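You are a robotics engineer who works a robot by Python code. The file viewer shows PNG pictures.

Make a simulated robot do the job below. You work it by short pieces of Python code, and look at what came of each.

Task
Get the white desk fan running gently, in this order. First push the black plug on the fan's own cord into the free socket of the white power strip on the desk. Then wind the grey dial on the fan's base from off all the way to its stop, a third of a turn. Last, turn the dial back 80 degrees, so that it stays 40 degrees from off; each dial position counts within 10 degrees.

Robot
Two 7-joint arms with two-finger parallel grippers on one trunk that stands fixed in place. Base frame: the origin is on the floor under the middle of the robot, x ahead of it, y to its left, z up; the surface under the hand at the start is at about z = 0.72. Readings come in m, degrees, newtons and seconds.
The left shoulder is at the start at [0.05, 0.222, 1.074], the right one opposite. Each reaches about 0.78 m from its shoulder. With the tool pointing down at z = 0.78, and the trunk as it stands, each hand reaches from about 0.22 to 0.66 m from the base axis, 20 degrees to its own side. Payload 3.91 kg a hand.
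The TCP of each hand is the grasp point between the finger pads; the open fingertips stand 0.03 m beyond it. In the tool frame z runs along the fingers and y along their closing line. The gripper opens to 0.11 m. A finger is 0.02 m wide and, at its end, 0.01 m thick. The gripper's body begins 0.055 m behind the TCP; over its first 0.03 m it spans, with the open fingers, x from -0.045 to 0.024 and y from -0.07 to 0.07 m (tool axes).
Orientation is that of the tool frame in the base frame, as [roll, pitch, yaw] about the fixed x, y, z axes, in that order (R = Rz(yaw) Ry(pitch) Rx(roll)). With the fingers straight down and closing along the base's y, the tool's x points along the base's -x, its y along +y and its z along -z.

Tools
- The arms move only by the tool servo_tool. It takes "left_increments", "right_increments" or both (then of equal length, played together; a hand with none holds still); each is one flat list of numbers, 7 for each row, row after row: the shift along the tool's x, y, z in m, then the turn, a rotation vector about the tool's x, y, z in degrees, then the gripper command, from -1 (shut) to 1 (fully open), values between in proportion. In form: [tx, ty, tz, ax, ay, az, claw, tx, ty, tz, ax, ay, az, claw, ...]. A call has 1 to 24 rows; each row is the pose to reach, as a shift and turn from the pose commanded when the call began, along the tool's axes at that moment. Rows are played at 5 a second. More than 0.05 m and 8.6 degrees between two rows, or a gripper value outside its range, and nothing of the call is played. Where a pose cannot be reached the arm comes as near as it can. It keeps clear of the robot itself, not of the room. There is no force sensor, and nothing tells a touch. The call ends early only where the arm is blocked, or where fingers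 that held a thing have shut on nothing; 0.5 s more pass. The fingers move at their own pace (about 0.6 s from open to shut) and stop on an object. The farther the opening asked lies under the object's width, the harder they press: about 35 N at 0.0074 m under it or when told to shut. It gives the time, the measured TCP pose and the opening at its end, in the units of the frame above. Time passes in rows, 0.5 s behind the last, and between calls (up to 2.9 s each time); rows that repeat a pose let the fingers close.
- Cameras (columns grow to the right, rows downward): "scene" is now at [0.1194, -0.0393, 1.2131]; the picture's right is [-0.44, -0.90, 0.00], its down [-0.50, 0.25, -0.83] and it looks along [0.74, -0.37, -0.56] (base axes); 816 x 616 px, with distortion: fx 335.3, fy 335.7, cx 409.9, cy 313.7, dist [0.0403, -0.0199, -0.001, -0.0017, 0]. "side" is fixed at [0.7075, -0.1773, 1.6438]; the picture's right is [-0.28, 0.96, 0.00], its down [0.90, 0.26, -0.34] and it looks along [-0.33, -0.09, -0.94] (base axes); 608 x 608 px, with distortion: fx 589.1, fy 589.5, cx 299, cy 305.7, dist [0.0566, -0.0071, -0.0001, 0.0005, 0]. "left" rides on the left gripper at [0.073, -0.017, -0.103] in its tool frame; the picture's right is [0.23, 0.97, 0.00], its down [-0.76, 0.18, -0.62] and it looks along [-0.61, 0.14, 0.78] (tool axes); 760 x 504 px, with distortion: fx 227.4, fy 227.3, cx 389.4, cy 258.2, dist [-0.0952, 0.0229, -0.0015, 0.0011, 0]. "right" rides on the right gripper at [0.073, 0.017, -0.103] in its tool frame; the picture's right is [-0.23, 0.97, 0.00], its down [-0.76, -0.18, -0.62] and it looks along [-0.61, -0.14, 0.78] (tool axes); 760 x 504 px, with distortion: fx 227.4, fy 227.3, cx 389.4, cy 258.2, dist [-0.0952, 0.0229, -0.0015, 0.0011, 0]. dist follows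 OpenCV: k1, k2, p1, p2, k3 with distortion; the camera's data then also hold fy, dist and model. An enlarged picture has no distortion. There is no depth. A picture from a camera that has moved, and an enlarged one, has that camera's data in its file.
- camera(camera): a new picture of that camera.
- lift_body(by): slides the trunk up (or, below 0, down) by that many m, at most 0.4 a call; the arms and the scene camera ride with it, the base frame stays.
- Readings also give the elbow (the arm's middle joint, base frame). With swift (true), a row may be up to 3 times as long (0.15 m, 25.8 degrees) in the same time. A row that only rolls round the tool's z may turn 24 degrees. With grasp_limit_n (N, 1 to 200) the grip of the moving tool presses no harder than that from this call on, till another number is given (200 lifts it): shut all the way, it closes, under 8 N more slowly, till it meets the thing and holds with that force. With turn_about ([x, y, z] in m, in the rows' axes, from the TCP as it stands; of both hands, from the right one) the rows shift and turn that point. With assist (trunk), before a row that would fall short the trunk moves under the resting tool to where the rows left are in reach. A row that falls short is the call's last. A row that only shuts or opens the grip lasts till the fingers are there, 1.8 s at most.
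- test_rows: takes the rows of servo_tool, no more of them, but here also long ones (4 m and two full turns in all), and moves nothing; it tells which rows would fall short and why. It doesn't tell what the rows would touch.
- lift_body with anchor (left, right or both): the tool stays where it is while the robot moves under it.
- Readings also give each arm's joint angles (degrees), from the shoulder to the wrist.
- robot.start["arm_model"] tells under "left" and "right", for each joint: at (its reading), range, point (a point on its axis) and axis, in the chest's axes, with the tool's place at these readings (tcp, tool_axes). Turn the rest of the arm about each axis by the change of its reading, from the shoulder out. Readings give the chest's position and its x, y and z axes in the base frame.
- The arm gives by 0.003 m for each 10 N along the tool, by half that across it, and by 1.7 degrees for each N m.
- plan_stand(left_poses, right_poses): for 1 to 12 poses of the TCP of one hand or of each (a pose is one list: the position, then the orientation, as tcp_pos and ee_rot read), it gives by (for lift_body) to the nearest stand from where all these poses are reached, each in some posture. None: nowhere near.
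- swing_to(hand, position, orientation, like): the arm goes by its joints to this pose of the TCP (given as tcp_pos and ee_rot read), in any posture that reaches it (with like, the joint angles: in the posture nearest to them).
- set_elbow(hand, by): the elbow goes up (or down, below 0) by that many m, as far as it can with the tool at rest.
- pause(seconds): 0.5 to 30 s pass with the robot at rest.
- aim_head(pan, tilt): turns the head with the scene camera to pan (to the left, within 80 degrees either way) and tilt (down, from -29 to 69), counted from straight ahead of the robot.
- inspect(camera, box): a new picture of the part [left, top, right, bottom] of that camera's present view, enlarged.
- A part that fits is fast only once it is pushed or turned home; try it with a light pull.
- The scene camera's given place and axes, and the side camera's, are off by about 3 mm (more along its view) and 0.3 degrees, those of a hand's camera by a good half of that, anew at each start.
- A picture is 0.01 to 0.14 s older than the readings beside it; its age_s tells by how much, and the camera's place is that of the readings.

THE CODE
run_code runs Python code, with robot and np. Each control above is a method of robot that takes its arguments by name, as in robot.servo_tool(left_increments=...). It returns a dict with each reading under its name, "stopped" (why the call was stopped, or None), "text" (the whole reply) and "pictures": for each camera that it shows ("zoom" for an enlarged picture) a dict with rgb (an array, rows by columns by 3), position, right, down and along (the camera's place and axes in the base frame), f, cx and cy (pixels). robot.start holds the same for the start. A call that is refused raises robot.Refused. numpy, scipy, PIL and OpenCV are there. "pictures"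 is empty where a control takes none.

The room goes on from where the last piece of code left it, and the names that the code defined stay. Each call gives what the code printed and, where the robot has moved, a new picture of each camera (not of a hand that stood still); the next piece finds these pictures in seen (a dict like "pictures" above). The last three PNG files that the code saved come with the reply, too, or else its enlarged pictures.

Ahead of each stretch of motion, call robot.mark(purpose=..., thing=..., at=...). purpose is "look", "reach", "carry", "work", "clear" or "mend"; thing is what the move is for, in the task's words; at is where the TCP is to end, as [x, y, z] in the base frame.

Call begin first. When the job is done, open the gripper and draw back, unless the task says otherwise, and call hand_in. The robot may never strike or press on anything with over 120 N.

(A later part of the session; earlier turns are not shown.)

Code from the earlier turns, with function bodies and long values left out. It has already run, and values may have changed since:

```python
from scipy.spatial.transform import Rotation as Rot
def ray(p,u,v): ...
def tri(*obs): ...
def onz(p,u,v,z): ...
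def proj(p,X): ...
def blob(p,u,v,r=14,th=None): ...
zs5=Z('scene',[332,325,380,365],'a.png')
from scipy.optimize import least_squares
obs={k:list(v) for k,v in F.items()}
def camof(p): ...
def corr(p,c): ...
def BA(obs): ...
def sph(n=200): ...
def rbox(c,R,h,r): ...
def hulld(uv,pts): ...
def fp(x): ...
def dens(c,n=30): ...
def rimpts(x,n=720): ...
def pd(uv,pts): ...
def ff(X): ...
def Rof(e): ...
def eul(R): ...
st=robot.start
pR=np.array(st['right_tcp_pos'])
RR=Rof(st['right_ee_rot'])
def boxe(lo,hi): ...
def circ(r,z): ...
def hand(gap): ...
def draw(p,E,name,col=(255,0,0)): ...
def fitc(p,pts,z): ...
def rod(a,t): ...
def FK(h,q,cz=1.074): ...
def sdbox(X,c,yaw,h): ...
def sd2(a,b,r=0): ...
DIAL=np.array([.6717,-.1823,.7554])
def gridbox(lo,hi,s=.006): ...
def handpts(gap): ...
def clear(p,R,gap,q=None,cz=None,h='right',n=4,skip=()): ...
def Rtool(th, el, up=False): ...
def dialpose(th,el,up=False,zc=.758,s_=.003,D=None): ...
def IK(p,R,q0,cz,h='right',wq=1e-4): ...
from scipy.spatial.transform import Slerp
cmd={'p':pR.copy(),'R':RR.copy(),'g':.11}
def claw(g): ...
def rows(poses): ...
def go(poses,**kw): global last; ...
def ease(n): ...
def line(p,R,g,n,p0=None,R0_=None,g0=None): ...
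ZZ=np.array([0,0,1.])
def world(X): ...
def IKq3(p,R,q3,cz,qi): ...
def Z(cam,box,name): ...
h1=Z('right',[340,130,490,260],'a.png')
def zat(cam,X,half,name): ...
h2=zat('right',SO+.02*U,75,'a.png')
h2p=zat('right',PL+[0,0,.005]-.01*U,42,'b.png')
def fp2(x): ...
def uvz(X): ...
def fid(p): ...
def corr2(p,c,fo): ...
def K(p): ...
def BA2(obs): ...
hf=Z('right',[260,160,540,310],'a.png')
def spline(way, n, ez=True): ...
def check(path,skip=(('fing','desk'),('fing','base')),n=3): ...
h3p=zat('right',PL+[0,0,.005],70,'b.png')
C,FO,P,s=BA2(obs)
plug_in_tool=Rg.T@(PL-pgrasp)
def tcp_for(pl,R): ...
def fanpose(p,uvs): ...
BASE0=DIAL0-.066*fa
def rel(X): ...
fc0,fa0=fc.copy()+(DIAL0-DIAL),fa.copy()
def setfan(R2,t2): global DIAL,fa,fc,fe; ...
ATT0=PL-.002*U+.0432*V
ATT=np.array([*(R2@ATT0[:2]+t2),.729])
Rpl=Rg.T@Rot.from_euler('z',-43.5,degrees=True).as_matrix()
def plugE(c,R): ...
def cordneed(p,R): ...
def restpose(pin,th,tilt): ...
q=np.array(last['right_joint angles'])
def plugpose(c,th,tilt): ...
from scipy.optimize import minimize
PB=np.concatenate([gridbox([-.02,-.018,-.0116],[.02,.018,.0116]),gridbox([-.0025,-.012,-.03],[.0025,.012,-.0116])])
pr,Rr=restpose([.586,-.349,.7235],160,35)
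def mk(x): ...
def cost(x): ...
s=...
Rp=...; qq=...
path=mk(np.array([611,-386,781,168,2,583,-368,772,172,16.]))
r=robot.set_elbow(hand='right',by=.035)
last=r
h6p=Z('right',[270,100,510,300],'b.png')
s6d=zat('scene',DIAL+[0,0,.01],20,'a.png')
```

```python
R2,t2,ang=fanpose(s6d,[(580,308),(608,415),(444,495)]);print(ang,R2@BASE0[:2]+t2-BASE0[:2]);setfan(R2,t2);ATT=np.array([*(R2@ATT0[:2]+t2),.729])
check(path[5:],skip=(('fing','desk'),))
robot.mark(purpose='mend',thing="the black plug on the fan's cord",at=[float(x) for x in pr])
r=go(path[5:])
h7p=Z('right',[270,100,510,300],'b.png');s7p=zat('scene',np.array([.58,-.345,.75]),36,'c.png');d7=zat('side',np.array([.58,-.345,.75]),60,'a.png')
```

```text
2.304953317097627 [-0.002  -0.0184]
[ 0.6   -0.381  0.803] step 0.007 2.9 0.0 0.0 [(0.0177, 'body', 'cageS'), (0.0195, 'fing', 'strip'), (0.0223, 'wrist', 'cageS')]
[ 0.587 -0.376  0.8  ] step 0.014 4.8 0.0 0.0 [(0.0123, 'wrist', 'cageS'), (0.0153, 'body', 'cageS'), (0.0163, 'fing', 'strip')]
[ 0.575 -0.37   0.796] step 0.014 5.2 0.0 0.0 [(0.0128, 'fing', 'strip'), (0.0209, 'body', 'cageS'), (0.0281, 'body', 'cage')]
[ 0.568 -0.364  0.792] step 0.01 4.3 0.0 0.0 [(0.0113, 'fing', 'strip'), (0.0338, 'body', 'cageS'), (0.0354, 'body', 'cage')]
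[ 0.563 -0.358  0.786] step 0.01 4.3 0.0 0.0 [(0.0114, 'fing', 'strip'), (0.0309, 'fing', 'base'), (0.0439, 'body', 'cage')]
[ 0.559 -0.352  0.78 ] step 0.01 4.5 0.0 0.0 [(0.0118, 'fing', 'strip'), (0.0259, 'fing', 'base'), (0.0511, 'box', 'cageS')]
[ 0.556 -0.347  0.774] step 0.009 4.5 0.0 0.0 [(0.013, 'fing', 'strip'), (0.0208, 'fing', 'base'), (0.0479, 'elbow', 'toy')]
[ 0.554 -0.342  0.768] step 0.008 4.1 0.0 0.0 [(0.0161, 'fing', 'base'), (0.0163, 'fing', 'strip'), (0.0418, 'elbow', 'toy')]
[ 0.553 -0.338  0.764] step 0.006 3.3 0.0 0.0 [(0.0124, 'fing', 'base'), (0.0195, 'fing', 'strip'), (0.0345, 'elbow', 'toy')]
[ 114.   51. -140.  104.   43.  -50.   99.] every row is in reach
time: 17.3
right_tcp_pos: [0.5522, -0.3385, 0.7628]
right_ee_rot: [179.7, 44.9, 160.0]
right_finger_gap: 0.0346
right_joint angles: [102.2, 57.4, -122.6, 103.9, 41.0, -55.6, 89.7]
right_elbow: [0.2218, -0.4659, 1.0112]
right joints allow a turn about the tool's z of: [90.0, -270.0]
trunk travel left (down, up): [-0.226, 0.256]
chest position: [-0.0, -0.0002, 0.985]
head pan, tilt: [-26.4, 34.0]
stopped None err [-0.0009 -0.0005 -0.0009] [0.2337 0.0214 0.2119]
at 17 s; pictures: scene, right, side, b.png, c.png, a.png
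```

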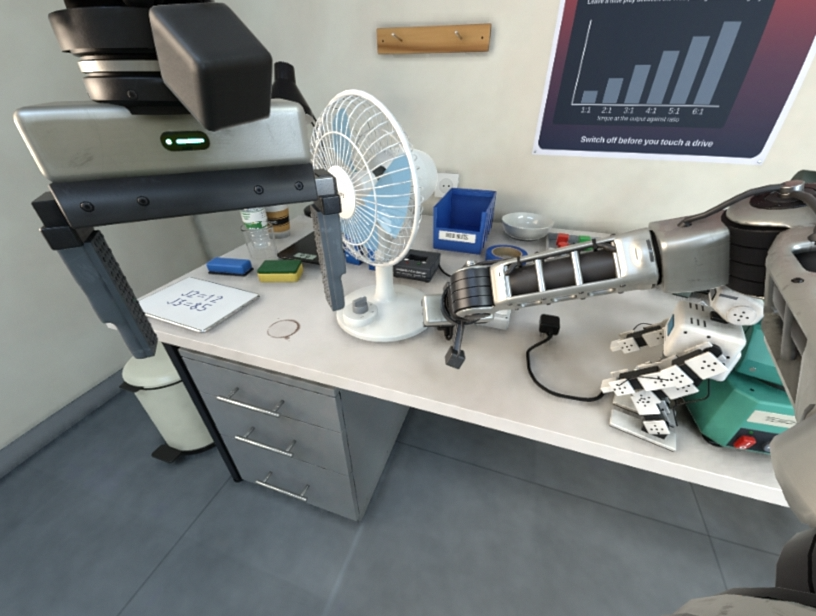

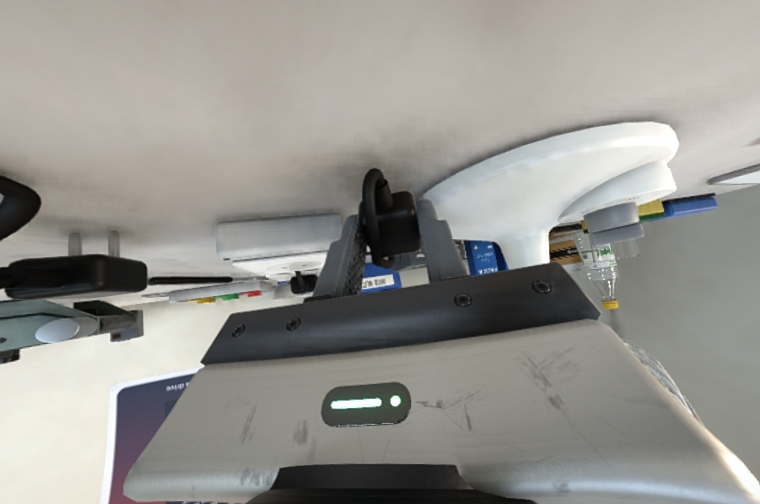

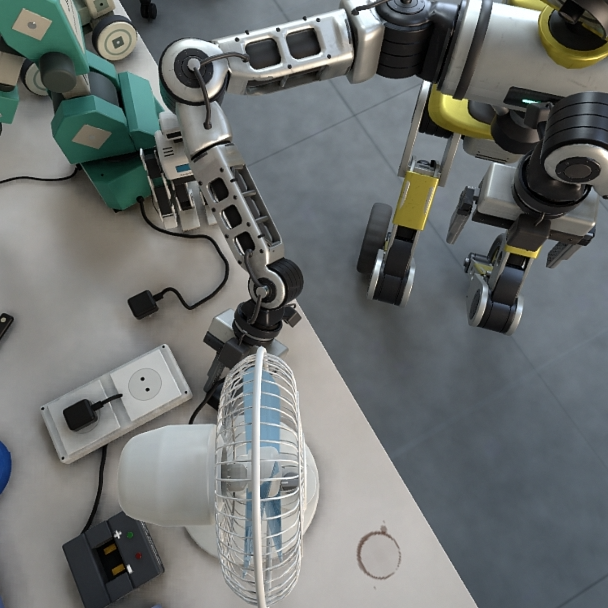

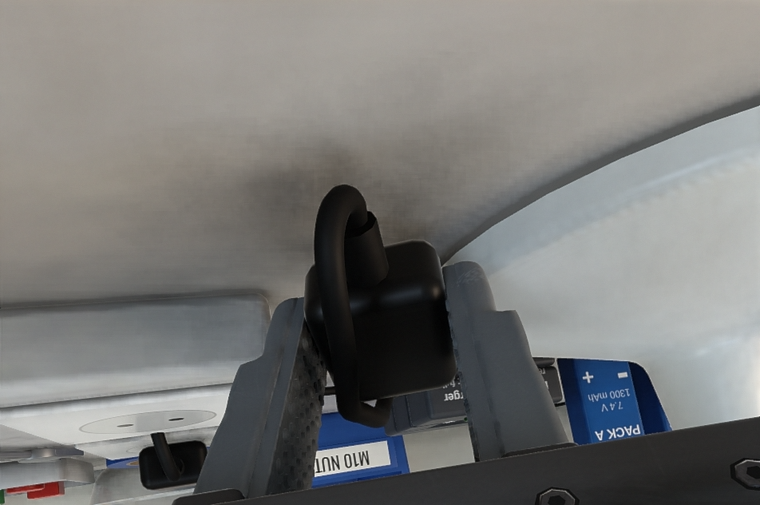

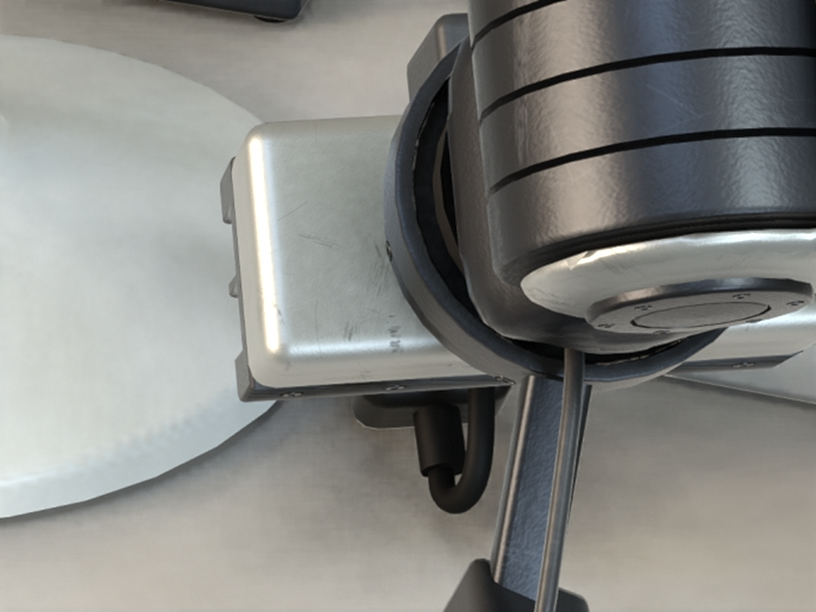

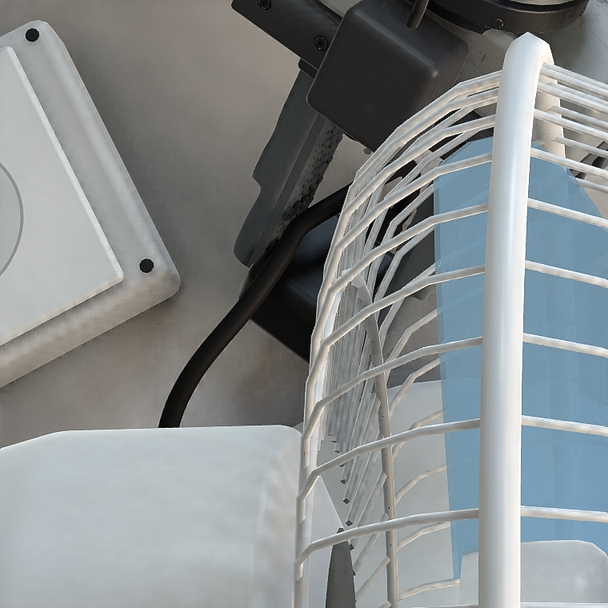

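```python
robot.mark(purpose='mend',thing="the black plug on the fan's cord",at=[float(x) for x in pr+.06*ZZ])
r=go([(pr-.0005*ZZ,Rr,.038),(pr-.0005*ZZ,Rr,.044),(pr,Rr,.05)])
h8p=Z('right',[270,100,510,300],'b.png');s8p=zat('scene',np.array([.58,-.345,.75]),36,'c.png');d8=zat('side',np.array([.58,-.345,.75]),60,'a.png')
```

```text
time: 18.3
right_tcp_pos: [0.5541, -0.3385, 0.7641]
right_ee_rot: [179.7, 44.8, 160.1]
right_finger_gap: 0.05
right_joint angles: [102.2, 57.4, -122.5, 103.7, 41.3, -55.5, 89.4]
right_elbow: [0.2218, -0.4659, 1.0112]
right joints allow a turn about the tool's z of: [90.0, -270.0]
trunk travel left (down, up): [-0.226, 0.256]
chest position: [-0.0001, -0.0001, 0.985]
head pan, tilt: [-26.4, 34.0]
stopped None err [ 0.001  -0.0005  0.0004] [0.268  0.1155 0.3118]
at 18 s; pictures: scene, right, side, b.png, c.png, a.png
```

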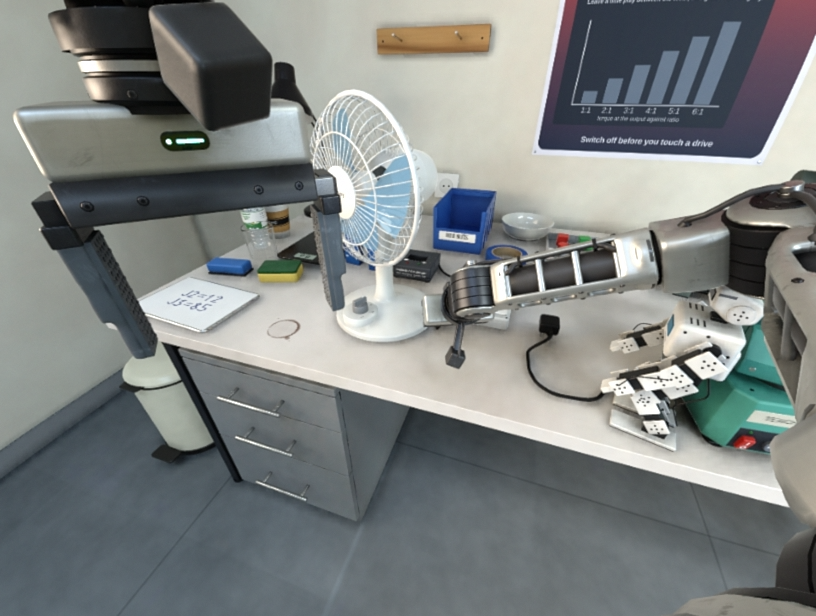

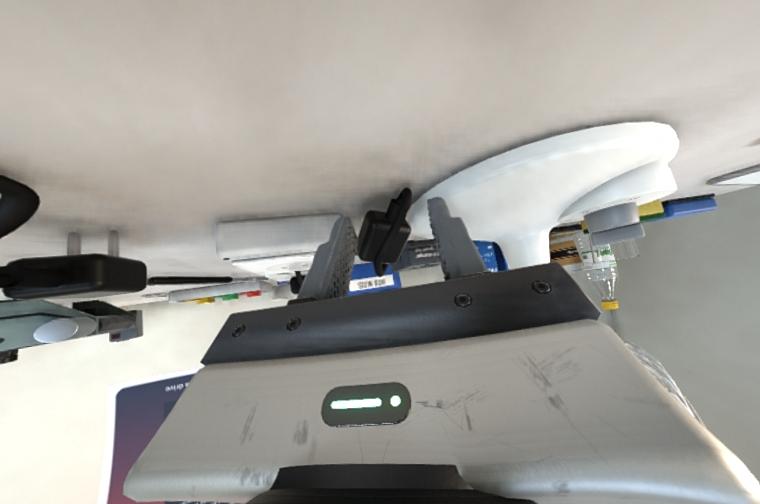

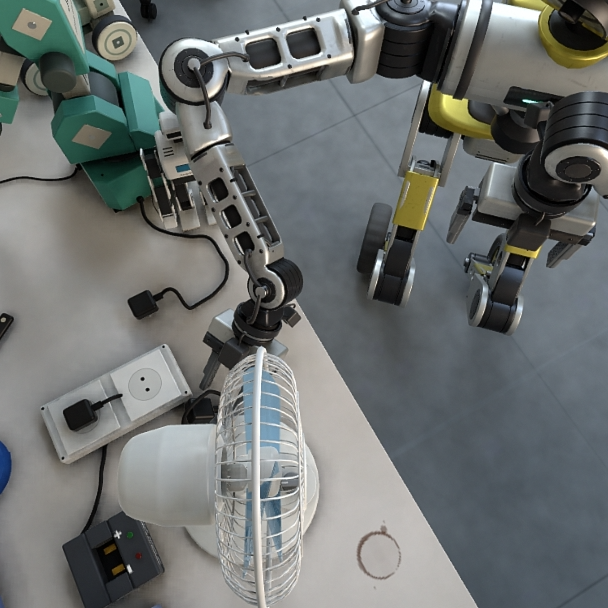

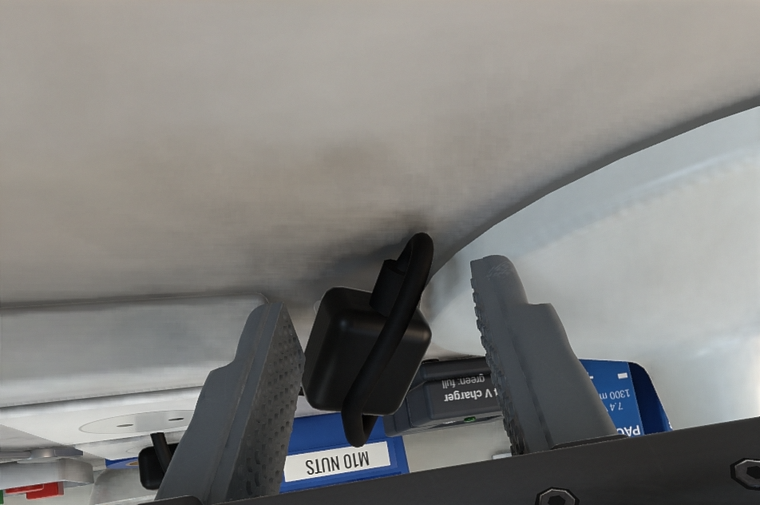

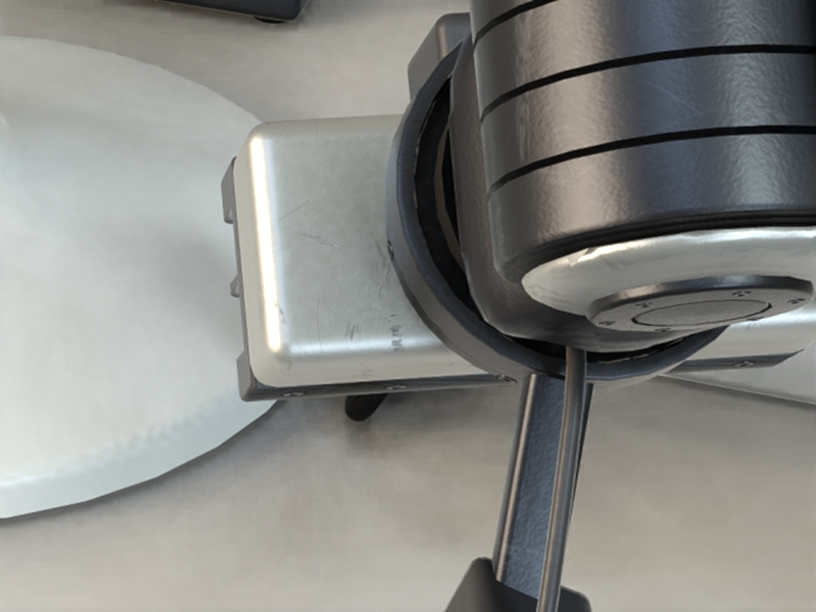

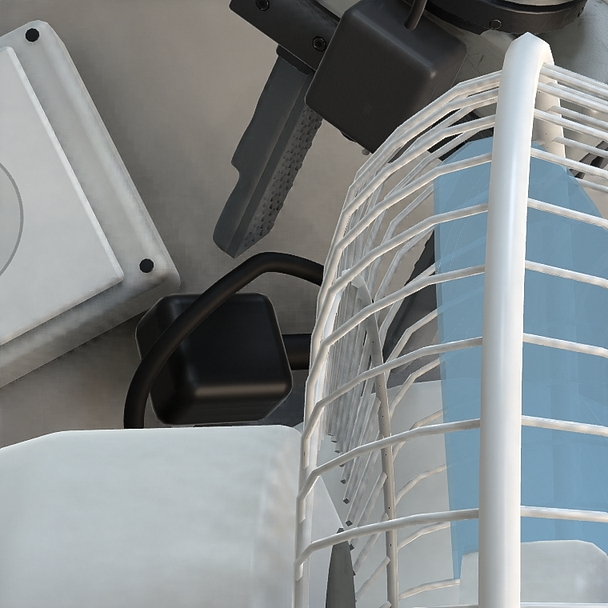

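```python
q=np.array(last['right_joint angles']);print(clear(cmd['p']+.06*ZZ,cmd['R'],.05,q,1.045))
robot.mark(purpose='mend',thing="the black plug on the fan's cord",at=[float(x) for x in pr+.06*ZZ])
r=robot.lift_body(by=.06);last=r;print(r['text']);cmd['p']=cmd['p']+.06*ZZ
X=np.array([.598,-.355,.745])
h9p=zat('right',X,60,'b.png');s9p=zat('scene',X,26,'c.png');d9=zat('side',X,40,'a.png')
```

```text
[(0.0316, 'body', 'cage'), (0.0326, 'body', 'cageS'), (0.0343, 'box', 'cageS'), (0.0406, 'box', 'cage')]
time: 19.6
left_tcp_pos: [0.3417, -0.0286, 1.0757]
left_ee_rot: [180.0, 0.0, -179.9]
left_finger_gap: 0.11
left_joint angles: [112.9, 7.4, -72.7, 89.7, -66.0, 108.9, -90.0]
left_elbow: [0.3236, 0.2422, 1.1654]
right_tcp_pos: [0.5536, -0.3387, 0.8229]
right_ee_rot: [179.8, 44.8, 160.2]
right_finger_gap: 0.05
right_joint angles: [103.0, 57.0, -123.5, 103.6, 41.6, -55.3, 89.7]
right_elbow: [0.2246, -0.4621, 1.0711]
trunk travel left (down, up): [-0.286, 0.196]
chest position: [0.0007, 0.0003, 1.0426]
chest axes: [[1.0, 0.0, -0.0001], [0.0, 1.0, 0.0001], [0.0001, -0.0001, 1.0]]
head pan, tilt: [-26.4, 34.0]
at 20 s; pictures: scene, right, left, side, b.png, c.png, a.png
```

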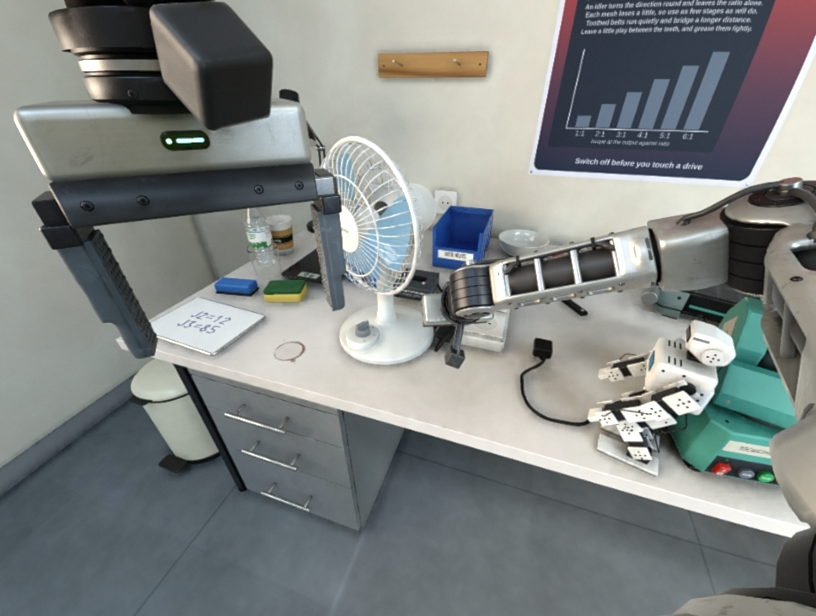

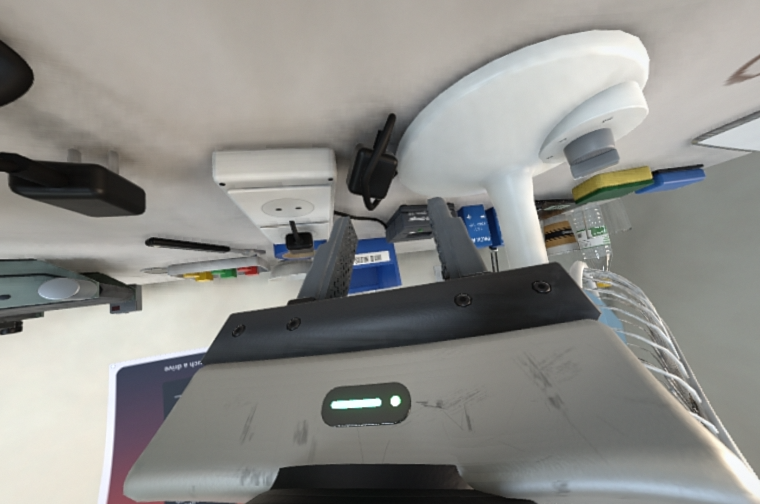

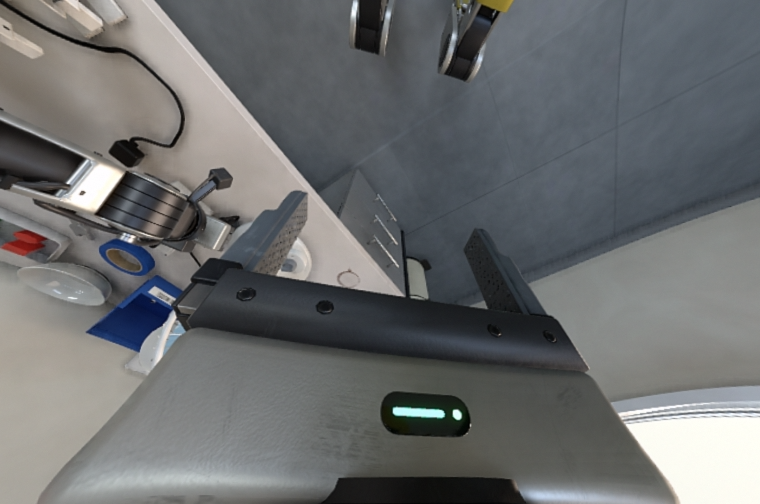

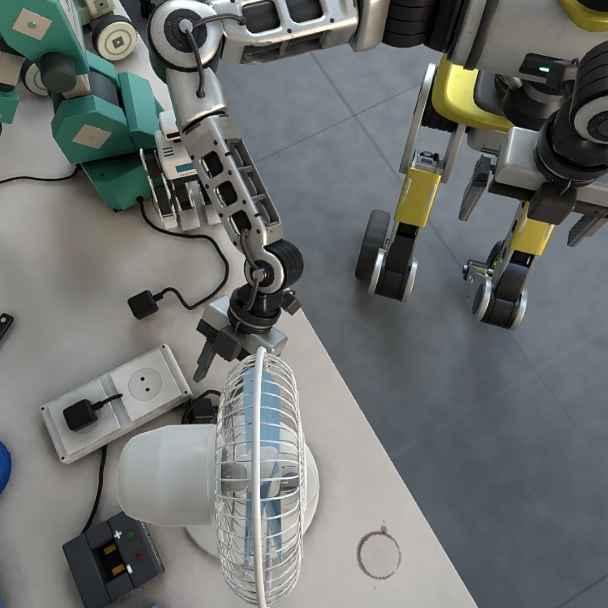

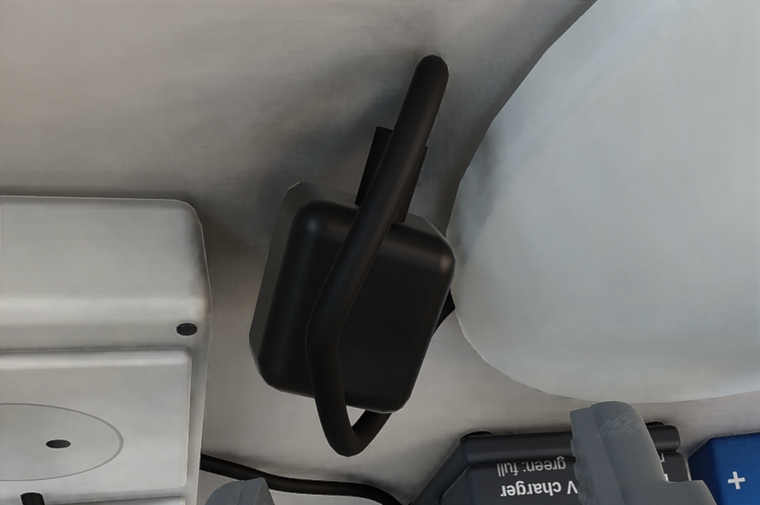

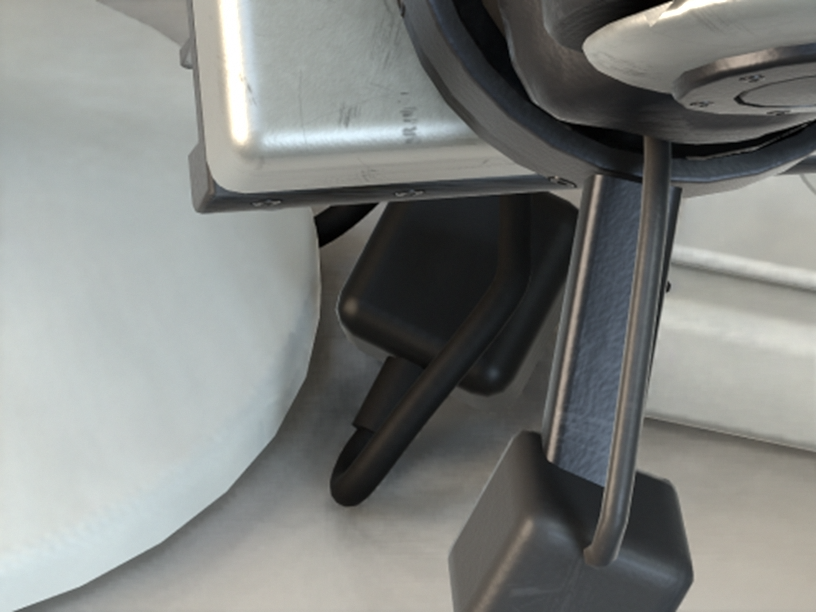

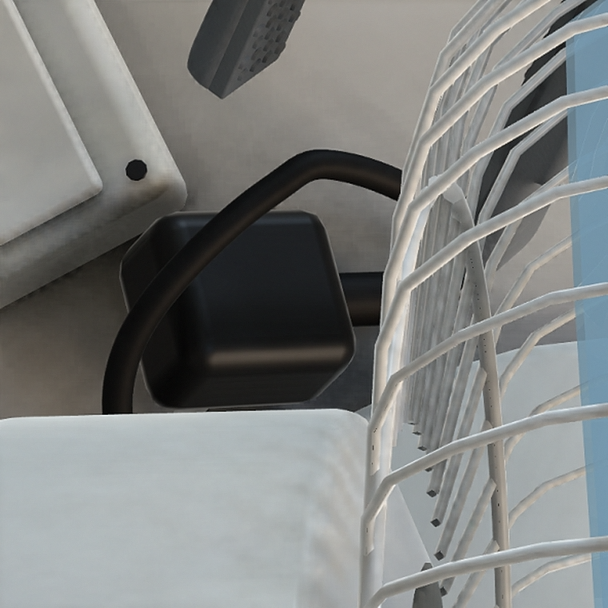

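```python
def anchor(p,pts):
    # refine this frame's offset on known points
    def f(x):
        q=corr(p,{camof(p):C[camof(p)]+x});return np.concatenate([(proj(q,P[k])[0]-uv)/.7 for k,uv in pts.items()]+[x/np.array([.0005]*3+[.001]*3)])
    s=least_squares(f,np.zeros(6),x_scale=.001);FO[fid(p)]=s.x;print('anchor',s.x[:3],np.degrees(s.x[3:]),s.fun[:-6].round(1))
anchor(h9p,{'scrL':(187,329),'holeL':(58,443)})
HB=np.array([.0199,.018,.0116])
def fitplug(sil,c0,R0_):
    def f(x):
        B_=rbox(x[:3],Rot.from_rotvec(x[3:]).as_matrix()@R0_,HB,.006);return np.concatenate([hulld(proj(p,B_),pts) for p,pts in sil])
    def jac(x):
        f0=f(x);return np.stack([(f(x+d*np.eye(6)[i])-f0)/d for i,d in enumerate([1e-5]*3+[1e-3]*3)],1)
    s=least_squares(f,np.array([*c0,0,0,0.]),jac=jac,x_scale=[.001]*3+[.03]*3);print(s.fun.round(1));return s.x[:3],Rot.from_rotvec(s.x[3:]).as_matrix()@R0_
sil9=[(K(h9p),[(300,182),(330,190),(285,192),(268,260),(250,335),(256,368),(272,386),(300,394),(360,408),(398,411),(412,385),(435,325),(455,265),(447,240),(420,216)]),
(K(d9),[(170,212),(205,212),(290,211),(315,216),(330,245),(345,300),(355,350),(335,378),(305,402),(240,405),(170,407),(150,395),(120,272),(130,245),(150,222)]),
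(K(s9p),[(385,205),(360,255),(337,305),(350,332),(380,349),(470,391),(498,392),(530,340)])]
c9,Q9=fitplug(sil9,[.6,-.36,.745],Rot.from_euler('ZY',[-65,-35],degrees=True).as_matrix())
print(c9,Rot.from_matrix(Q9).as_euler('ZYX',degrees=True));print(Q9)
print('pins',c9+Q9@[0,.0095,-.03],c9+Q9@[0,-.0095,-.03],'relief',c9+Q9@[-.035,0,0])
ch=[(445,305),(378,420),(345,440),(328,400),(323,345),(345,280),(375,215),(405,150),(432,68)]
cd9=[(117,412),(125,340),(165,285),(230,220),(280,182),(315,164),(360,170),(400,183),(450,200),(490,240)]
cs9=[(514,200),(512,260),(495,310),(440,380),(390,440),(348,490)]
for u,v in ch:
    a=min(((tri((K(h9p),u,v),(K(d9),*q))) for q in dens(cd9,15)),key=lambda t:t[1][0]);b=min(((tri((K(h9p),u,v),(K(s9p),*q))) for q in dens(cs9,15)),key=lambda t:t[1][0])
    print((u,v),a[0],Q9.T@(a[0]-c9),a[1][0].round(4),'|',b[0],Q9.T@(b[0]-c9))
print('ATT in plug',Q9.T@(ATT-c9))
E=plugE(c9,Q9);draw(K(h9p),E,'a.png');draw(K(d9),E,'b.png')
```

```text
anchor [-0.0008 -0.0003 -0.0003] [ 0.0165 -0.0416 -0.0082] [-0.3 -0.2 -0.2 -0. ]
[  3.2  -1.2   4.7   2.    1.1  -1.5  -1.9  -1.7  -3.6  -2.6  -3.3  -2.6  -1.8   1.7   4.6  -0.2  -0.5  -0.    2.9   3.8   1.2   0.5   0.1  -0.6
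  -0.3   0.3   2.3  -2.6   1.3  -0.5  -0.8  -2.7  -0.1  -3.1  -3.6  -8.2 -10.5 -10.5]
[ 0.6015 -0.3678  0.7467] [-64.6941 -38.7785  18.9857]
[[ 0.3332  0.7678 -0.5473]
 [-0.7048  0.5884  0.3963]
 [ 0.6263  0.2536  0.7372]]
pins [ 0.6253 -0.3741  0.727 ] [ 0.6107 -0.3852  0.7222] relief [ 0.5899 -0.3431  0.7248]
(445, 305) [ 0.5727 -0.3336  0.7715] [-0.0181  0.0042  0.0475] 0.0 | [ 0.522  -0.3123  0.8   ] [-0.0322 -0.015   0.1048]
(378, 420) [ 0.5751 -0.351   0.7853] [ 0.0036 -0.0006  0.0495] 0.0 | [ 0.5288 -0.3258  0.806 ] [-0.0167 -0.0162  0.1002]
(345, 440) [ 0.5884 -0.3664  0.7809] [ 0.016  -0.0006  0.0329] 0.0 | [ 0.5666 -0.3532  0.7904] [ 0.0054 -0.0072  0.0571]
(328, 400) [ 0.5866 -0.3677  0.7725] [ 0.0111 -0.0049  0.0272] 0.0 | [ 0.5872 -0.3678  0.7722] [ 0.0112 -0.0046  0.0266]
(323, 345) [ 0.5748 -0.3597  0.768 ] [-0.0013 -0.0104  0.0335] 0.0 | [ 0.5788 -0.3621  0.7657] [ 0.0003 -0.0093  0.0287]
(345, 280) [ 0.5706 -0.3507  0.7607] [-0.0135 -0.0102  0.034 ] 0.0001 | [ 0.5696 -0.3501  0.7614] [-0.0139 -0.0104  0.0353]
(375, 215) [ 0.5696 -0.3423  0.7527] [-0.0248 -0.008   0.032 ] 0.0001 | [ 0.5683 -0.3415  0.7535] [-0.0253 -0.0083  0.0336]
(405, 150) [ 0.5688 -0.3344  0.7449] [-0.0355 -0.006   0.0298] 0.0001 | [ 0.5694 -0.3345  0.7445] [-0.0355 -0.0057  0.0292]
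(432, 68) [ 0.5712 -0.3279  0.7317] [-0.0477 -0.0037  0.0213] 0.0 | [ 0.5776 -0.3304  0.7263] [-0.0471 -0.0016  0.0129]
ATT in plug [-0.0005  0.0326 -0.0349]
at 20 s; pictures: a.png, b.png
```

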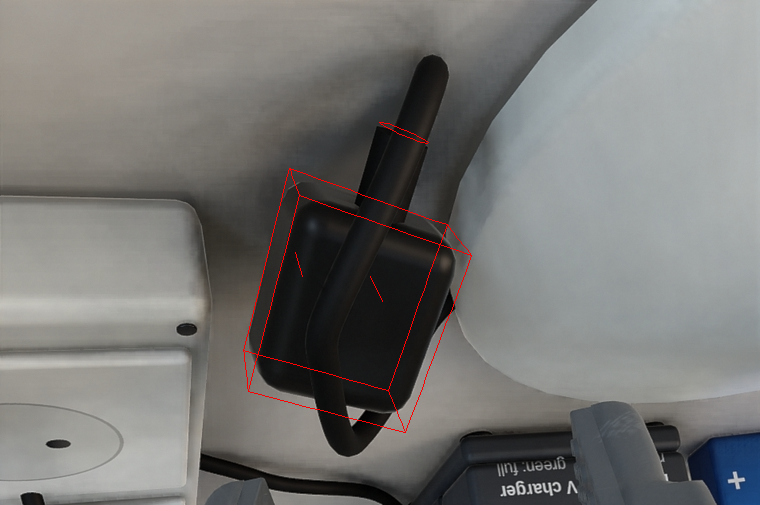

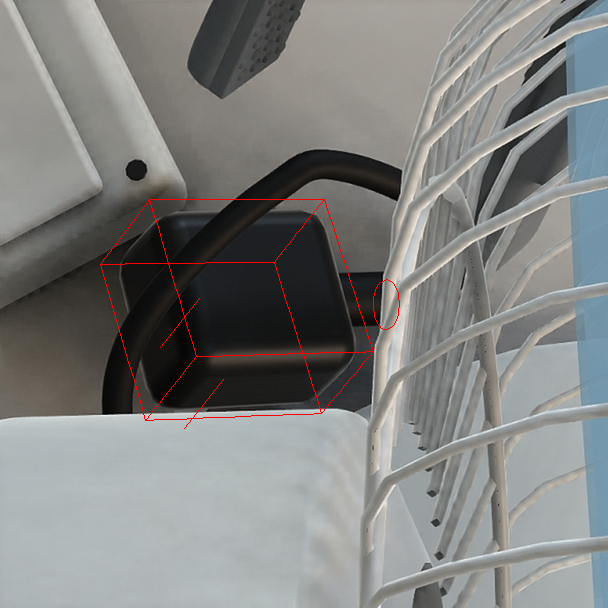

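```python
for k,uv in {'holeL':(168,295),'holeR':(104,280),'scrL':(299,182)}.items(): obs[k].append(blob(h6p,*uv,15))
h9=Z('right',[200,140,350,240],'a.png');s9=zat('scene',DIAL+.01*ZZ,20,'b.png')
for k in ('holeL','holeR','scrL','scrR'):
    uv=proj(K(h9),P[k])[0];b=blob(h9,*uv,18);obs[k].append(b);print(k,uv,b[1:])
hfing=Z('right',[300,175,470,288],'c.png')
pm,Rm=np.array(last['right_tcp_pos']),Rof(last['right_ee_rot'])
CAMPt=Rm.T@(hfing['position']-pm);CAMRt=Rm.T@np.stack([hfing['right'],hfing['down'],hfing['along']],1);print(CAMPt,CAMRt)
p0=st['pictures']['right'];print(RR.T@(p0['position']-pR),RR.T@np.stack([p0['right'],p0['down'],p0['along']],1))
```

```text
holeL [516.3654 353.2173] (np.float64(516.0929203539823), np.float64(353.6637168141593))
holeR [420.4558 358.2394] (np.float64(420.6307053941909), np.float64(358.5435684647303))
scrL [666.9164 219.9307] (np.float64(666.3920863309353), np.float64(219.76978417266187))
scrR [128.5162 228.9649] (np.float64(129.38181818181818), np.float64(228.97954545454544))
[ 0.0721  0.0193 -0.1024] [[-0.2282 -0.7598 -0.6087]
 [ 0.9737 -0.1769 -0.144 ]
 [ 0.0018 -0.6255  0.7802]]
[ 0.0733  0.0161 -0.1045] [[-0.2277 -0.763  -0.6049]
 [ 0.9737 -0.1774 -0.1426]
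 [ 0.0015 -0.6216  0.7834]]
at 20 s; pictures: a.png, b.png, c.png
```

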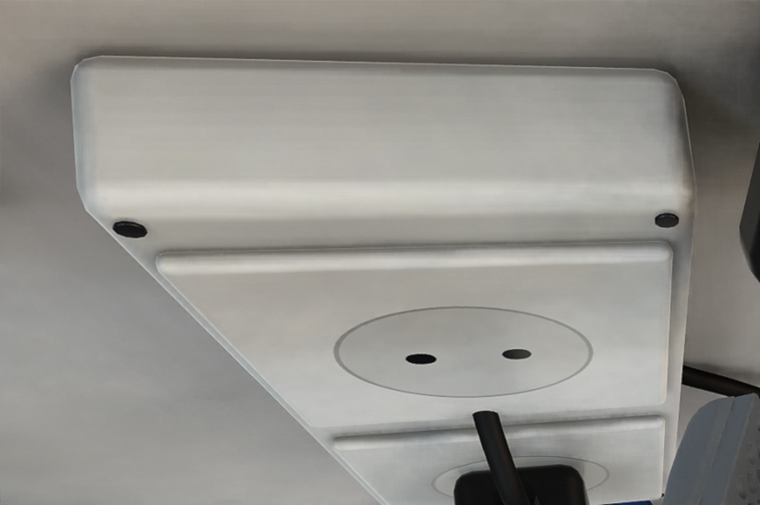

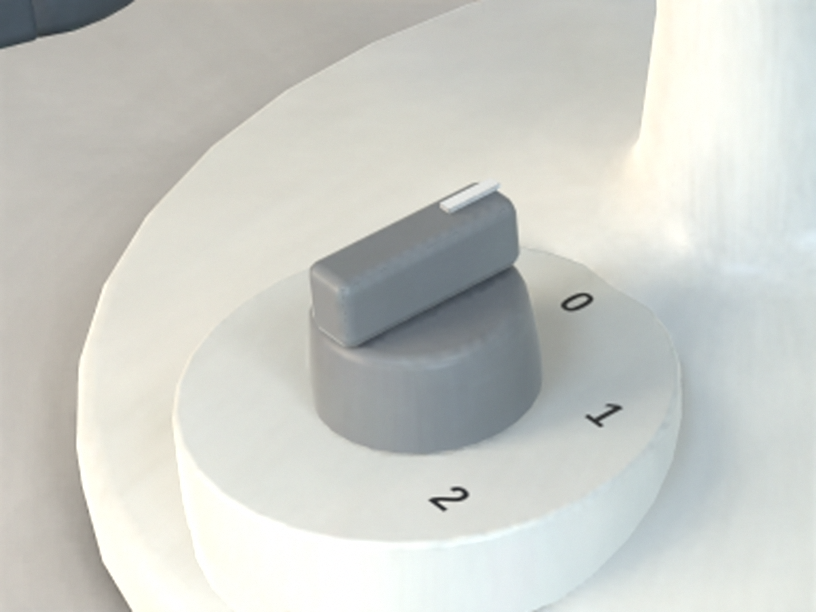

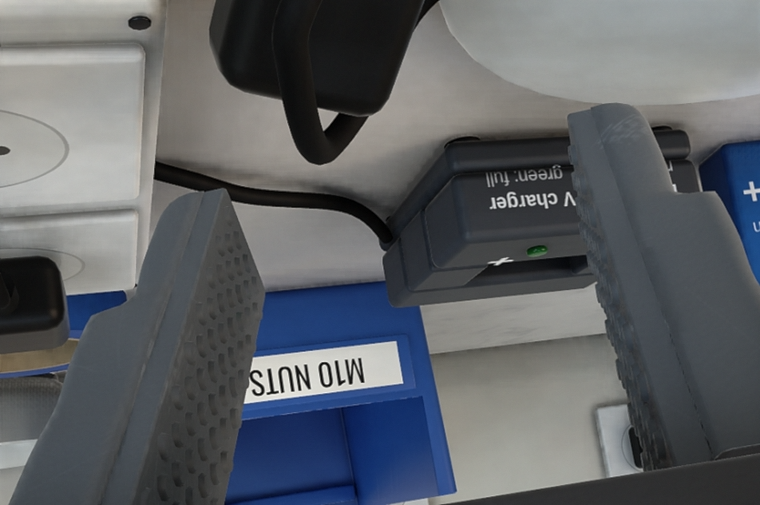

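```python
CR0=Rot.from_matrix(np.array([[-0.228,-0.7615,-0.6067],[0.9737,-0.1772,-0.1433],[0.0016,-0.6235,0.7818]])).as_matrix();CP0=np.array([.073,.017,-.103])
fo=[(hf,.1101,-1,1,(136,230)),(hf,.1101,-1,-1,(168,287)),(hf,.1101,1,1,(575,133)),(hf,.1101,1,-1,(577,203)),
(h2,.1101,-1,1,(137,214)),(h2,.1101,-1,-1,(176,285)),(h2p,.1101,1,1,(459,200)),(h2p,.1101,1,-1,(458,360)),(h1,.1101,1,1,(605,238)),(h1,.1101,1,-1,(605,343)),
(h3p,.0447,1,1,(499,218)),(hfing,.05,-1,1,(226,189)),(hfing,.05,-1,-1,(265,290)),(hfing,.05,1,1,(567,115))]
def f(x):
    Rc=CR0@Rot.from_rotvec(x[3:6]).as_matrix();pc=CP0+x[:3];r=list(x/np.array([.0015]*3+[.003]*3+[.0005,.0005,.002]))
    for p,g,sy,sx,uv in fo:
        q=dict(p);q['position']=pc;q['right'],q['down'],q['along']=Rc.T
        r+=list((proj(q,[sx*(.01+x[6]),sy*(g/2+x[8]),.03+x[7]])[0]-uv)/1.5)
    return np.array(r)
s=least_squares(f,np.zeros(9),x_scale=.001);print(s.x,s.fun.round(1))
CRt=CR0@Rot.from_rotvec(s.x[3:6]).as_matrix();CPt=CP0+s.x[:3];print('in cam axes',CR0.T@s.x[:3])
def toolof(p):
    q=K(p);Rw=np.stack([q['right'],q['down'],q['along']],1)@CRt.T;Rw=Rot.from_matrix(Rw).as_matrix();return q['position']-Rw@CPt,Rw
C,FO,P,s=BA2(obs);print(s.cost)
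for k in C: print(k,C[k][:3],np.degrees(C[k][3:]))
for k in FO: print(k[0],FO[k][:3],np.degrees(FO[k][3:]))
SO=(P['holeL']+P['holeR'])/2;ZD=P['st1'][2];print('SO',SO,P['st1'],P['scrL'])
pt,Rt=toolof(h9);print('tool-cmd',pt-cmd['p'],Rot.from_matrix(Rt@cmd['R'].T).as_rotvec(degrees=True))
anchor(d9,{'scrL':blob(d9,136,170,16)[1:]})
sil9=[(K(h9p),sil9[0][1]),(K(d9),sil9[1][1])]
c9,Q9=fitplug(sil9,c9,Q9);print(c9,Rot.from_matrix(Q9).as_euler('ZYX',degrees=True));print(Q9)
print('pins',c9+Q9@[-.0024,.0095,-.03],c9+Q9@[-.0024,-.0095,-.03],'relief',c9+Q9@[-.035,-.001,-.005],'corner',c9+Q9@-HB)
```

```text
[ 0.0002 -0.0005 -0.001  -0.0004 -0.0002 -0.0004 -0.0004  0.0001  0.0008] [ 0.2 -0.3 -0.7 -0.1 -0.1 -0.1 -0.7  0.2  0.4  1.3 -0.3  0.3  0.4  1.   1.7 -0.7  2.8 -0.1 -0.5 -0.6  0.7  0.1 -0.2  0.1 -1.5  0.4  0.2 -0.1 -1.
 -0.9  0.3 -0.4 -0.8  0.   0.9 -0.  -0.3]
in cam axes [-0.0005  0.0006 -0.0009]
17.798650253615353
scene [ 0.0021 -0.0024 -0.0019] [ 0.0299  0.0721 -0.0353]
side [ 0.0003  0.0003 -0.0021] [-0.1331 -0.1241  0.1257]
left [-0.0012 -0.0012 -0.0008] [ 0.126  -0.0445  0.1415]
right [ 0.0002  0.0007 -0.0013] [-0.0716 -0.1013 -0.0936]
left [-0.0002 -0.0002 -0.0001] [ 0.0286 -0.0101  0.0321]
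right [0.0003 0.0005 0.0001] [-0.0535  0.0281 -0.0134]
right [-0.0001  0.0005  0.0001] [-0.0384 -0.0247 -0.0074]
right [-0.0002 -0.0006 -0.0003] [ 0.0368 -0.0167 -0.0034]
right [-0.0005  0.0001 -0.0003] [ 0.0165 -0.0363  0.0011]
right [0.0003 0.     0.0005] [-0.0038  0.0257  0.0018]
right [ 0.0004 -0.0004 -0.0002] [0.0261 0.0009 0.0001]
scene [ 0. -0.  0.] [0.007  0.0038 0.0003]
scene [ 0. -0. -0.] [ 0.012  0.009 -0.007]
scene [ 0.     -0.0001 -0.0001] [-0.0166 -0.0069  0.0038]
side [ 0.      0.     -0.0001] [-0.0109 -0.0101  0.0103]
SO [ 0.5865 -0.4598  0.7537] [ 0.6764 -0.0599  0.7217] [ 0.5808 -0.3963  0.7495]
tool-cmd [0.0016 0.0012 0.0001] [0.0526 0.0413 0.1805]
anchor [-0.  0. -0.] [-0.0055 -0.0064 -0.0001] [-0.  0.]
[-0.  -2.5  0.4 -1.5 -1.4 -0.3 -1.3 -0.5 -0.   0.9 -1.9 -0.5 -0.8  0.2  1.1  0.  -1.  -1.2  0.2  1.3  1.   0.1 -0.4  0.1 -0.5 -0.7  1.1 -0.6  1.
  1.5]
[ 0.6012 -0.3678  0.7473] [-64.0244 -38.916   14.3872]
[[ 0.3408  0.8024 -0.4899]
 [-0.6995  0.5646  0.4382]
 [ 0.6282  0.1933  0.7537]]
pins [ 0.6227 -0.3739  0.725 ] [ 0.6075 -0.3847  0.7213] relief [ 0.5909 -0.3461  0.7213] corner [ 0.5857 -0.3692  0.7225]
at 20 s; pictures: none, as the robot has not moved
```

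```python
zp=P['0'][2];DIAL0=np.array([*fitc(K(zs5),[(277,330),(295,362),(335,382),(385,387),(440,376),(485,348),(503,308)],zp)[0][:2],zp]);BASE0=DIAL0-.066*fa0;fc0=DIAL0-.028*fa0;fc0[2]=.9845+(zp-.7554)
R2,t2,ang=fanpose(s9,[(577,302),(604,413),(449,497)]);print('fan',ang,R2@BASE0[:2]+t2-BASE0[:2]);setfan(R2,t2)
ch=[(345,440),(328,400),(323,345),(345,280),(375,215),(405,150),(432,68)]
cordp=[]
for u,v in ch:
    a=min(((tri((K(h9p),u,v),(K(d9),*q))) for q in dens(cd9,15)),key=lambda t:t[1][0]);cordp.append(Q9.T@(a[0]-c9))
print(np.array(cordp))
cordp=dens([[.0204,.0196,.005],[.0205,.008,.017]]+cordp[1:]+[[-.053,-.002,.012],[-.047,0,.003],[-.035,0,0]],8)
relp=np.linspace([-.02,0,0],[-.035,0,0],8)
def graspB(phi,dist,s0):
    # tool pose in the plug frame; tool +y toward the plug's front
    ph=np.radians(phi);h=np.array([0,-np.sin(ph),np.cos(ph)]);t=np.array([0,np.cos(ph),np.sin(ph)])
    z=-h;y=np.array([-1.,0,0]);R=np.stack([np.cross(y,z),y,z],1)
    return dist*h+s0*t+.03*h,R
gv,gz=np.meshgrid(np.linspace(-.018,.018,73),np.linspace(-.0116,.0116,47));face=np.stack([0*gv.ravel(),gv.ravel(),gz.ravel()],1)
def fdist(X,p,R,gap):
    Y=(X-p)@R;Y[:,1]=np.abs(Y[:,1]);return np.minimum(sdbox(Y,[0,gap/2+.005,-.02],0,[.01,.005,.05]),sdbox(Y,[0,gap/2+.0075,-.03],0,[.011,.0075,.035])).min()
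for phi in (25,30,35,40,45):
  for dist in (.007,.008,.009):
    for s0 in (-.002,-.004,-.006):
        p,R=graspB(phi,dist,s0);Y=(face-p)@R;m_=(np.abs(Y[:,0])<.01)&(Y[:,2]<.03)
        pw,Rw=c9+Q9@p,Q9@R;Fp=handpts(.047)['fing']@Rw.T+pw
        cd_=fdist(cordp,p,R,.047)-.003;dk=Fp[:,2].min()-ZD
        if cd_>-.001 and dk>-.0005: print(phi,dist,s0,'area',m_.sum()*.25,'ctr',face[m_].mean(0)[1:],'cord',round(cd_,4),'desk',round(dk,4),'strip',world(Fp-.002*ZZ)['strip'].min().round(4),'x',Rw[:,0].round(2))
```

```text
fan 2.1614963415098987 [-0.0026 -0.0183]
[[ 0.027   0.0054  0.0097]
 [ 0.0225  0.002  -0.0002]
 [ 0.0169  0.0029 -0.0199]
 [-0.0135 -0.0121  0.0339]
 [-0.0248 -0.0096  0.032 ]
 [-0.0354 -0.0073  0.0299]
 [-0.0473 -0.0045  0.0214]]
30 0.007 -0.006 area 158.0 ctr [-0.0111  0.0068] cord -0.0005 desk -0.0003 strip 0.0055 x [-0.45 -0.71 -0.54]
30 0.008 -0.006 area 138.0 ctr [-0.0114  0.0073] cord -0.0005 desk 0.0003 strip 0.0055 x [-0.45 -0.71 -0.54]
30 0.009 -0.006 area 118.25 ctr [-0.0118  0.0077] cord -0.0003 desk 0.0008 strip 0.0055 x [-0.45 -0.71 -0.54]
35 0.007 -0.004 area 167.75 ctr [-0.0108  0.0067] cord 0.0003 desk -0.0002 strip 0.0067 x [-0.38 -0.71 -0.59]
35 0.008 -0.004 area 147.75 ctr [-0.0112  0.0071] cord 0.0005 desk 0.0003 strip 0.0069 x [-0.38 -0.71 -0.59]
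35 0.009 -0.002 area 120.5 ctr [-0.0113  0.0079] cord -0.0007 desk 0.002 strip 0.0086 x [-0.38 -0.71 -0.59]
35 0.009 -0.004 area 128.0 ctr [-0.0117  0.0074] cord 0.0008 desk 0.0008 strip 0.0067 x [-0.38 -0.71 -0.59]
35 0.009 -0.006 area 126.75 ctr [-0.0122  0.0071] cord 0.0027 desk -0.0004 strip 0.0048 x [-0.38 -0.71 -0.59]
40 0.007 -0.002 area 169.75 ctr [-0.0105  0.0067] cord 0.0012 desk 0.0001 strip 0.0076 x [-0.3  -0.71 -0.63]
40 0.008 -0.002 area 149.25 ctr [-0.0111  0.007 ] cord 0.0015 desk 0.0006 strip 0.0076 x [-0.3  -0.71 -0.63]
40 0.009 -0.002 area 130.0 ctr [-0.0117  0.0073] cord 0.002 desk 0.001 strip 0.0076 x [-0.3  -0.71 -0.63]
40 0.009 -0.004 area 136.75 ctr [-0.0121  0.0069] cord 0.0037 desk -0.0003 strip 0.0059 x [-0.3  -0.71 -0.63]
45 0.008 -0.002 area 157.5 ctr [-0.0115  0.0065] cord 0.0031 desk -0.0003 strip 0.0066 x [-0.22 -0.71 -0.67]
45 0.009 -0.002 area 136.5 ctr [-0.0121  0.0068] cord 0.0039 desk 0.0001 strip 0.0065 x [-0.22 -0.71 -0.67]
at 20 s; pictures: none, as the robot has not moved
```

```python
pB_,RB_=graspB(40,.0075,-.0025);pB,RB=c9+Q9@pB_,Q9@RB_;print(pB,eul(RB),RB[:,2])
QS=Rot.from_euler('z',-44.9,degrees=True).as_matrix()
def toolB(c,Q): return np.array(c)+Q@pB_,Q@RB_
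OFF=np.array([.0016,.0012,0])
pre=pB-.035*RB[:,2]
path=spline([(pB-.06*RB[:,2]+.012*ZZ-OFF,Slerp([0,1],Rot.from_matrix([cmd['R'],RB]))(.8).as_matrix(),.047),(pre-OFF,RB,.047)],10)
check(path,skip=())
cw=cordp@Q9.T+c9
print([round(fdist(cw,p+OFF,R,g),3) for p,R,g in path])
q=np.array(last['right_joint angles'])
for nm,(p,R) in {'grasp':(pB,RB),'hover':toolB(SO+.034*ZZ,QS),'seat':toolB(SO+.0116*ZZ,QS)}.items():
    q,e=IKq3(p,R,-120,1.043,q);pts=FK('right',q,1.043)[2];print(nm,q.round(0),round(e,4),pts[3],pts[5],clear(p,R,.047,q,1.043,n=5))
print(robot.test_rows(right_increments=rows([(pre,RB,.047),(pB,RB,.047),(*toolB(SO+.034*ZZ,QS),0),(*toolB(SO+.005*ZZ,QS),0)]))['text'])
```

```text
[ 0.567  -0.3707  0.7627] [-125.8009   39.2382 -112.7731] [ 0.8911  0.0272 -0.4531]
[ 0.544 -0.344  0.823] step 0.01 6.0 0.05 0.0 [(0.04, 'elbow', 'toy'), (0.0451, 'box', 'cageS'), (0.0463, 'body', 'cage')]
[ 0.534 -0.351  0.822] step 0.012 7.8 0.049 0.0 [(0.0281, 'elbow', 'toy'), (0.0431, 'fore', 'toy'), (0.0539, 'fing', 'strip')]
[ 0.525 -0.358  0.819] step 0.012 8.7 0.048 0.0 [(0.0159, 'elbow', 'toy'), (0.0277, 'fore', 'toy'), (0.0486, 'elbow', 'teal')]
[ 0.518 -0.365  0.815] step 0.011 8.8 0.048 0.0 [(0.0075, 'elbow', 'toy'), (0.0135, 'fore', 'toy'), (0.0412, 'elbow', 'teal')]
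[ 0.514 -0.37   0.81 ] step 0.008 8.3 0.047 0.0 [(0.0001, 'elbow', 'toy'), (0.0021, 'fore', 'toy'), (0.0365, 'elbow', 'teal')]
[ 0.512 -0.373  0.805] step 0.007 7.2 0.047 0.0 [(-0.0075, 'fore', 'toy'), (-0.0061, 'elbow', 'toy'), (0.0343, 'elbow', 'teal')]
[ 0.513 -0.373  0.799] step 0.006 6.0 0.047 0.0 [(-0.014, 'fore', 'toy'), (-0.0113, 'elbow', 'toy'), (0.0339, 'elbow', 'teal')]
[ 0.519 -0.373  0.792] step 0.01 4.6 0.047 0.0 [(-0.0197, 'fore', 'toy'), (-0.0167, 'elbow', 'toy'), (0.0314, 'fing', 'desk')]
[ 0.527 -0.373  0.784] step 0.011 3.3 0.047 0.0 [(-0.0231, 'fore', 'toy'), (-0.0218, 'elbow', 'toy'), (0.0235, 'fing', 'desk')]
[ 0.534 -0.373  0.779] step 0.009 2.1 0.047 0.0 [(-0.027, 'fore', 'toy'), (-0.0256, 'elbow', 'toy'), (0.0176, 'fing', 'desk')]
[  91.   71. -127.  104.  -15.  -30.   69.] every row is in reach
[np.float64(0.042), np.float64(0.038), np.float64(0.038), np.float64(0.039), np.float64(0.04), np.float64(0.039), np.float64(0.036), np.float64(0.028), np.float64(0.019), np.float64(0.012)]
grasp [  84.   65. -120.   95.  -16.  -28.   71.] 0.0 [ 0.1902 -0.4849  1.0173] [ 0.3978 -0.3758  0.8488] [(-0.0396, 'elbow', 'toy'), (-0.0246, 'fore', 'toy'), (0.0017, 'fing', 'desk'), (0.008, 'cam', 'desk'), (0.0088, 'fing', 'strip')]
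hover [  93.   58. -120.   45.  -27.   59.  100.] 0.0 [ 0.2232 -0.4658  1.0417] [ 0.482  -0.5647  0.9604] [(-0.0036, 'wrist', 'teal'), (0.0012, 'fore', 'teal'), (0.0155, 'cam', 'teal'), (0.0217, 'elbow', 'toy'), (0.03, 'elbow', 'teal')]
seat [  89.   56. -120.   42.  -24.   58.   97.] 0.0 [ 0.2288 -0.4614  1.0307] [ 0.482  -0.5647  0.938 ] [(-0.0045, 'wrist', 'teal'), (0.0019, 'fore', 'teal'), (0.0098, 'elbow', 'toy'), (0.011, 'fing', 'strip'), (0.0155, 'cam', 'teal')]
every row is in reach
at 20 s; pictures: scene, side
```

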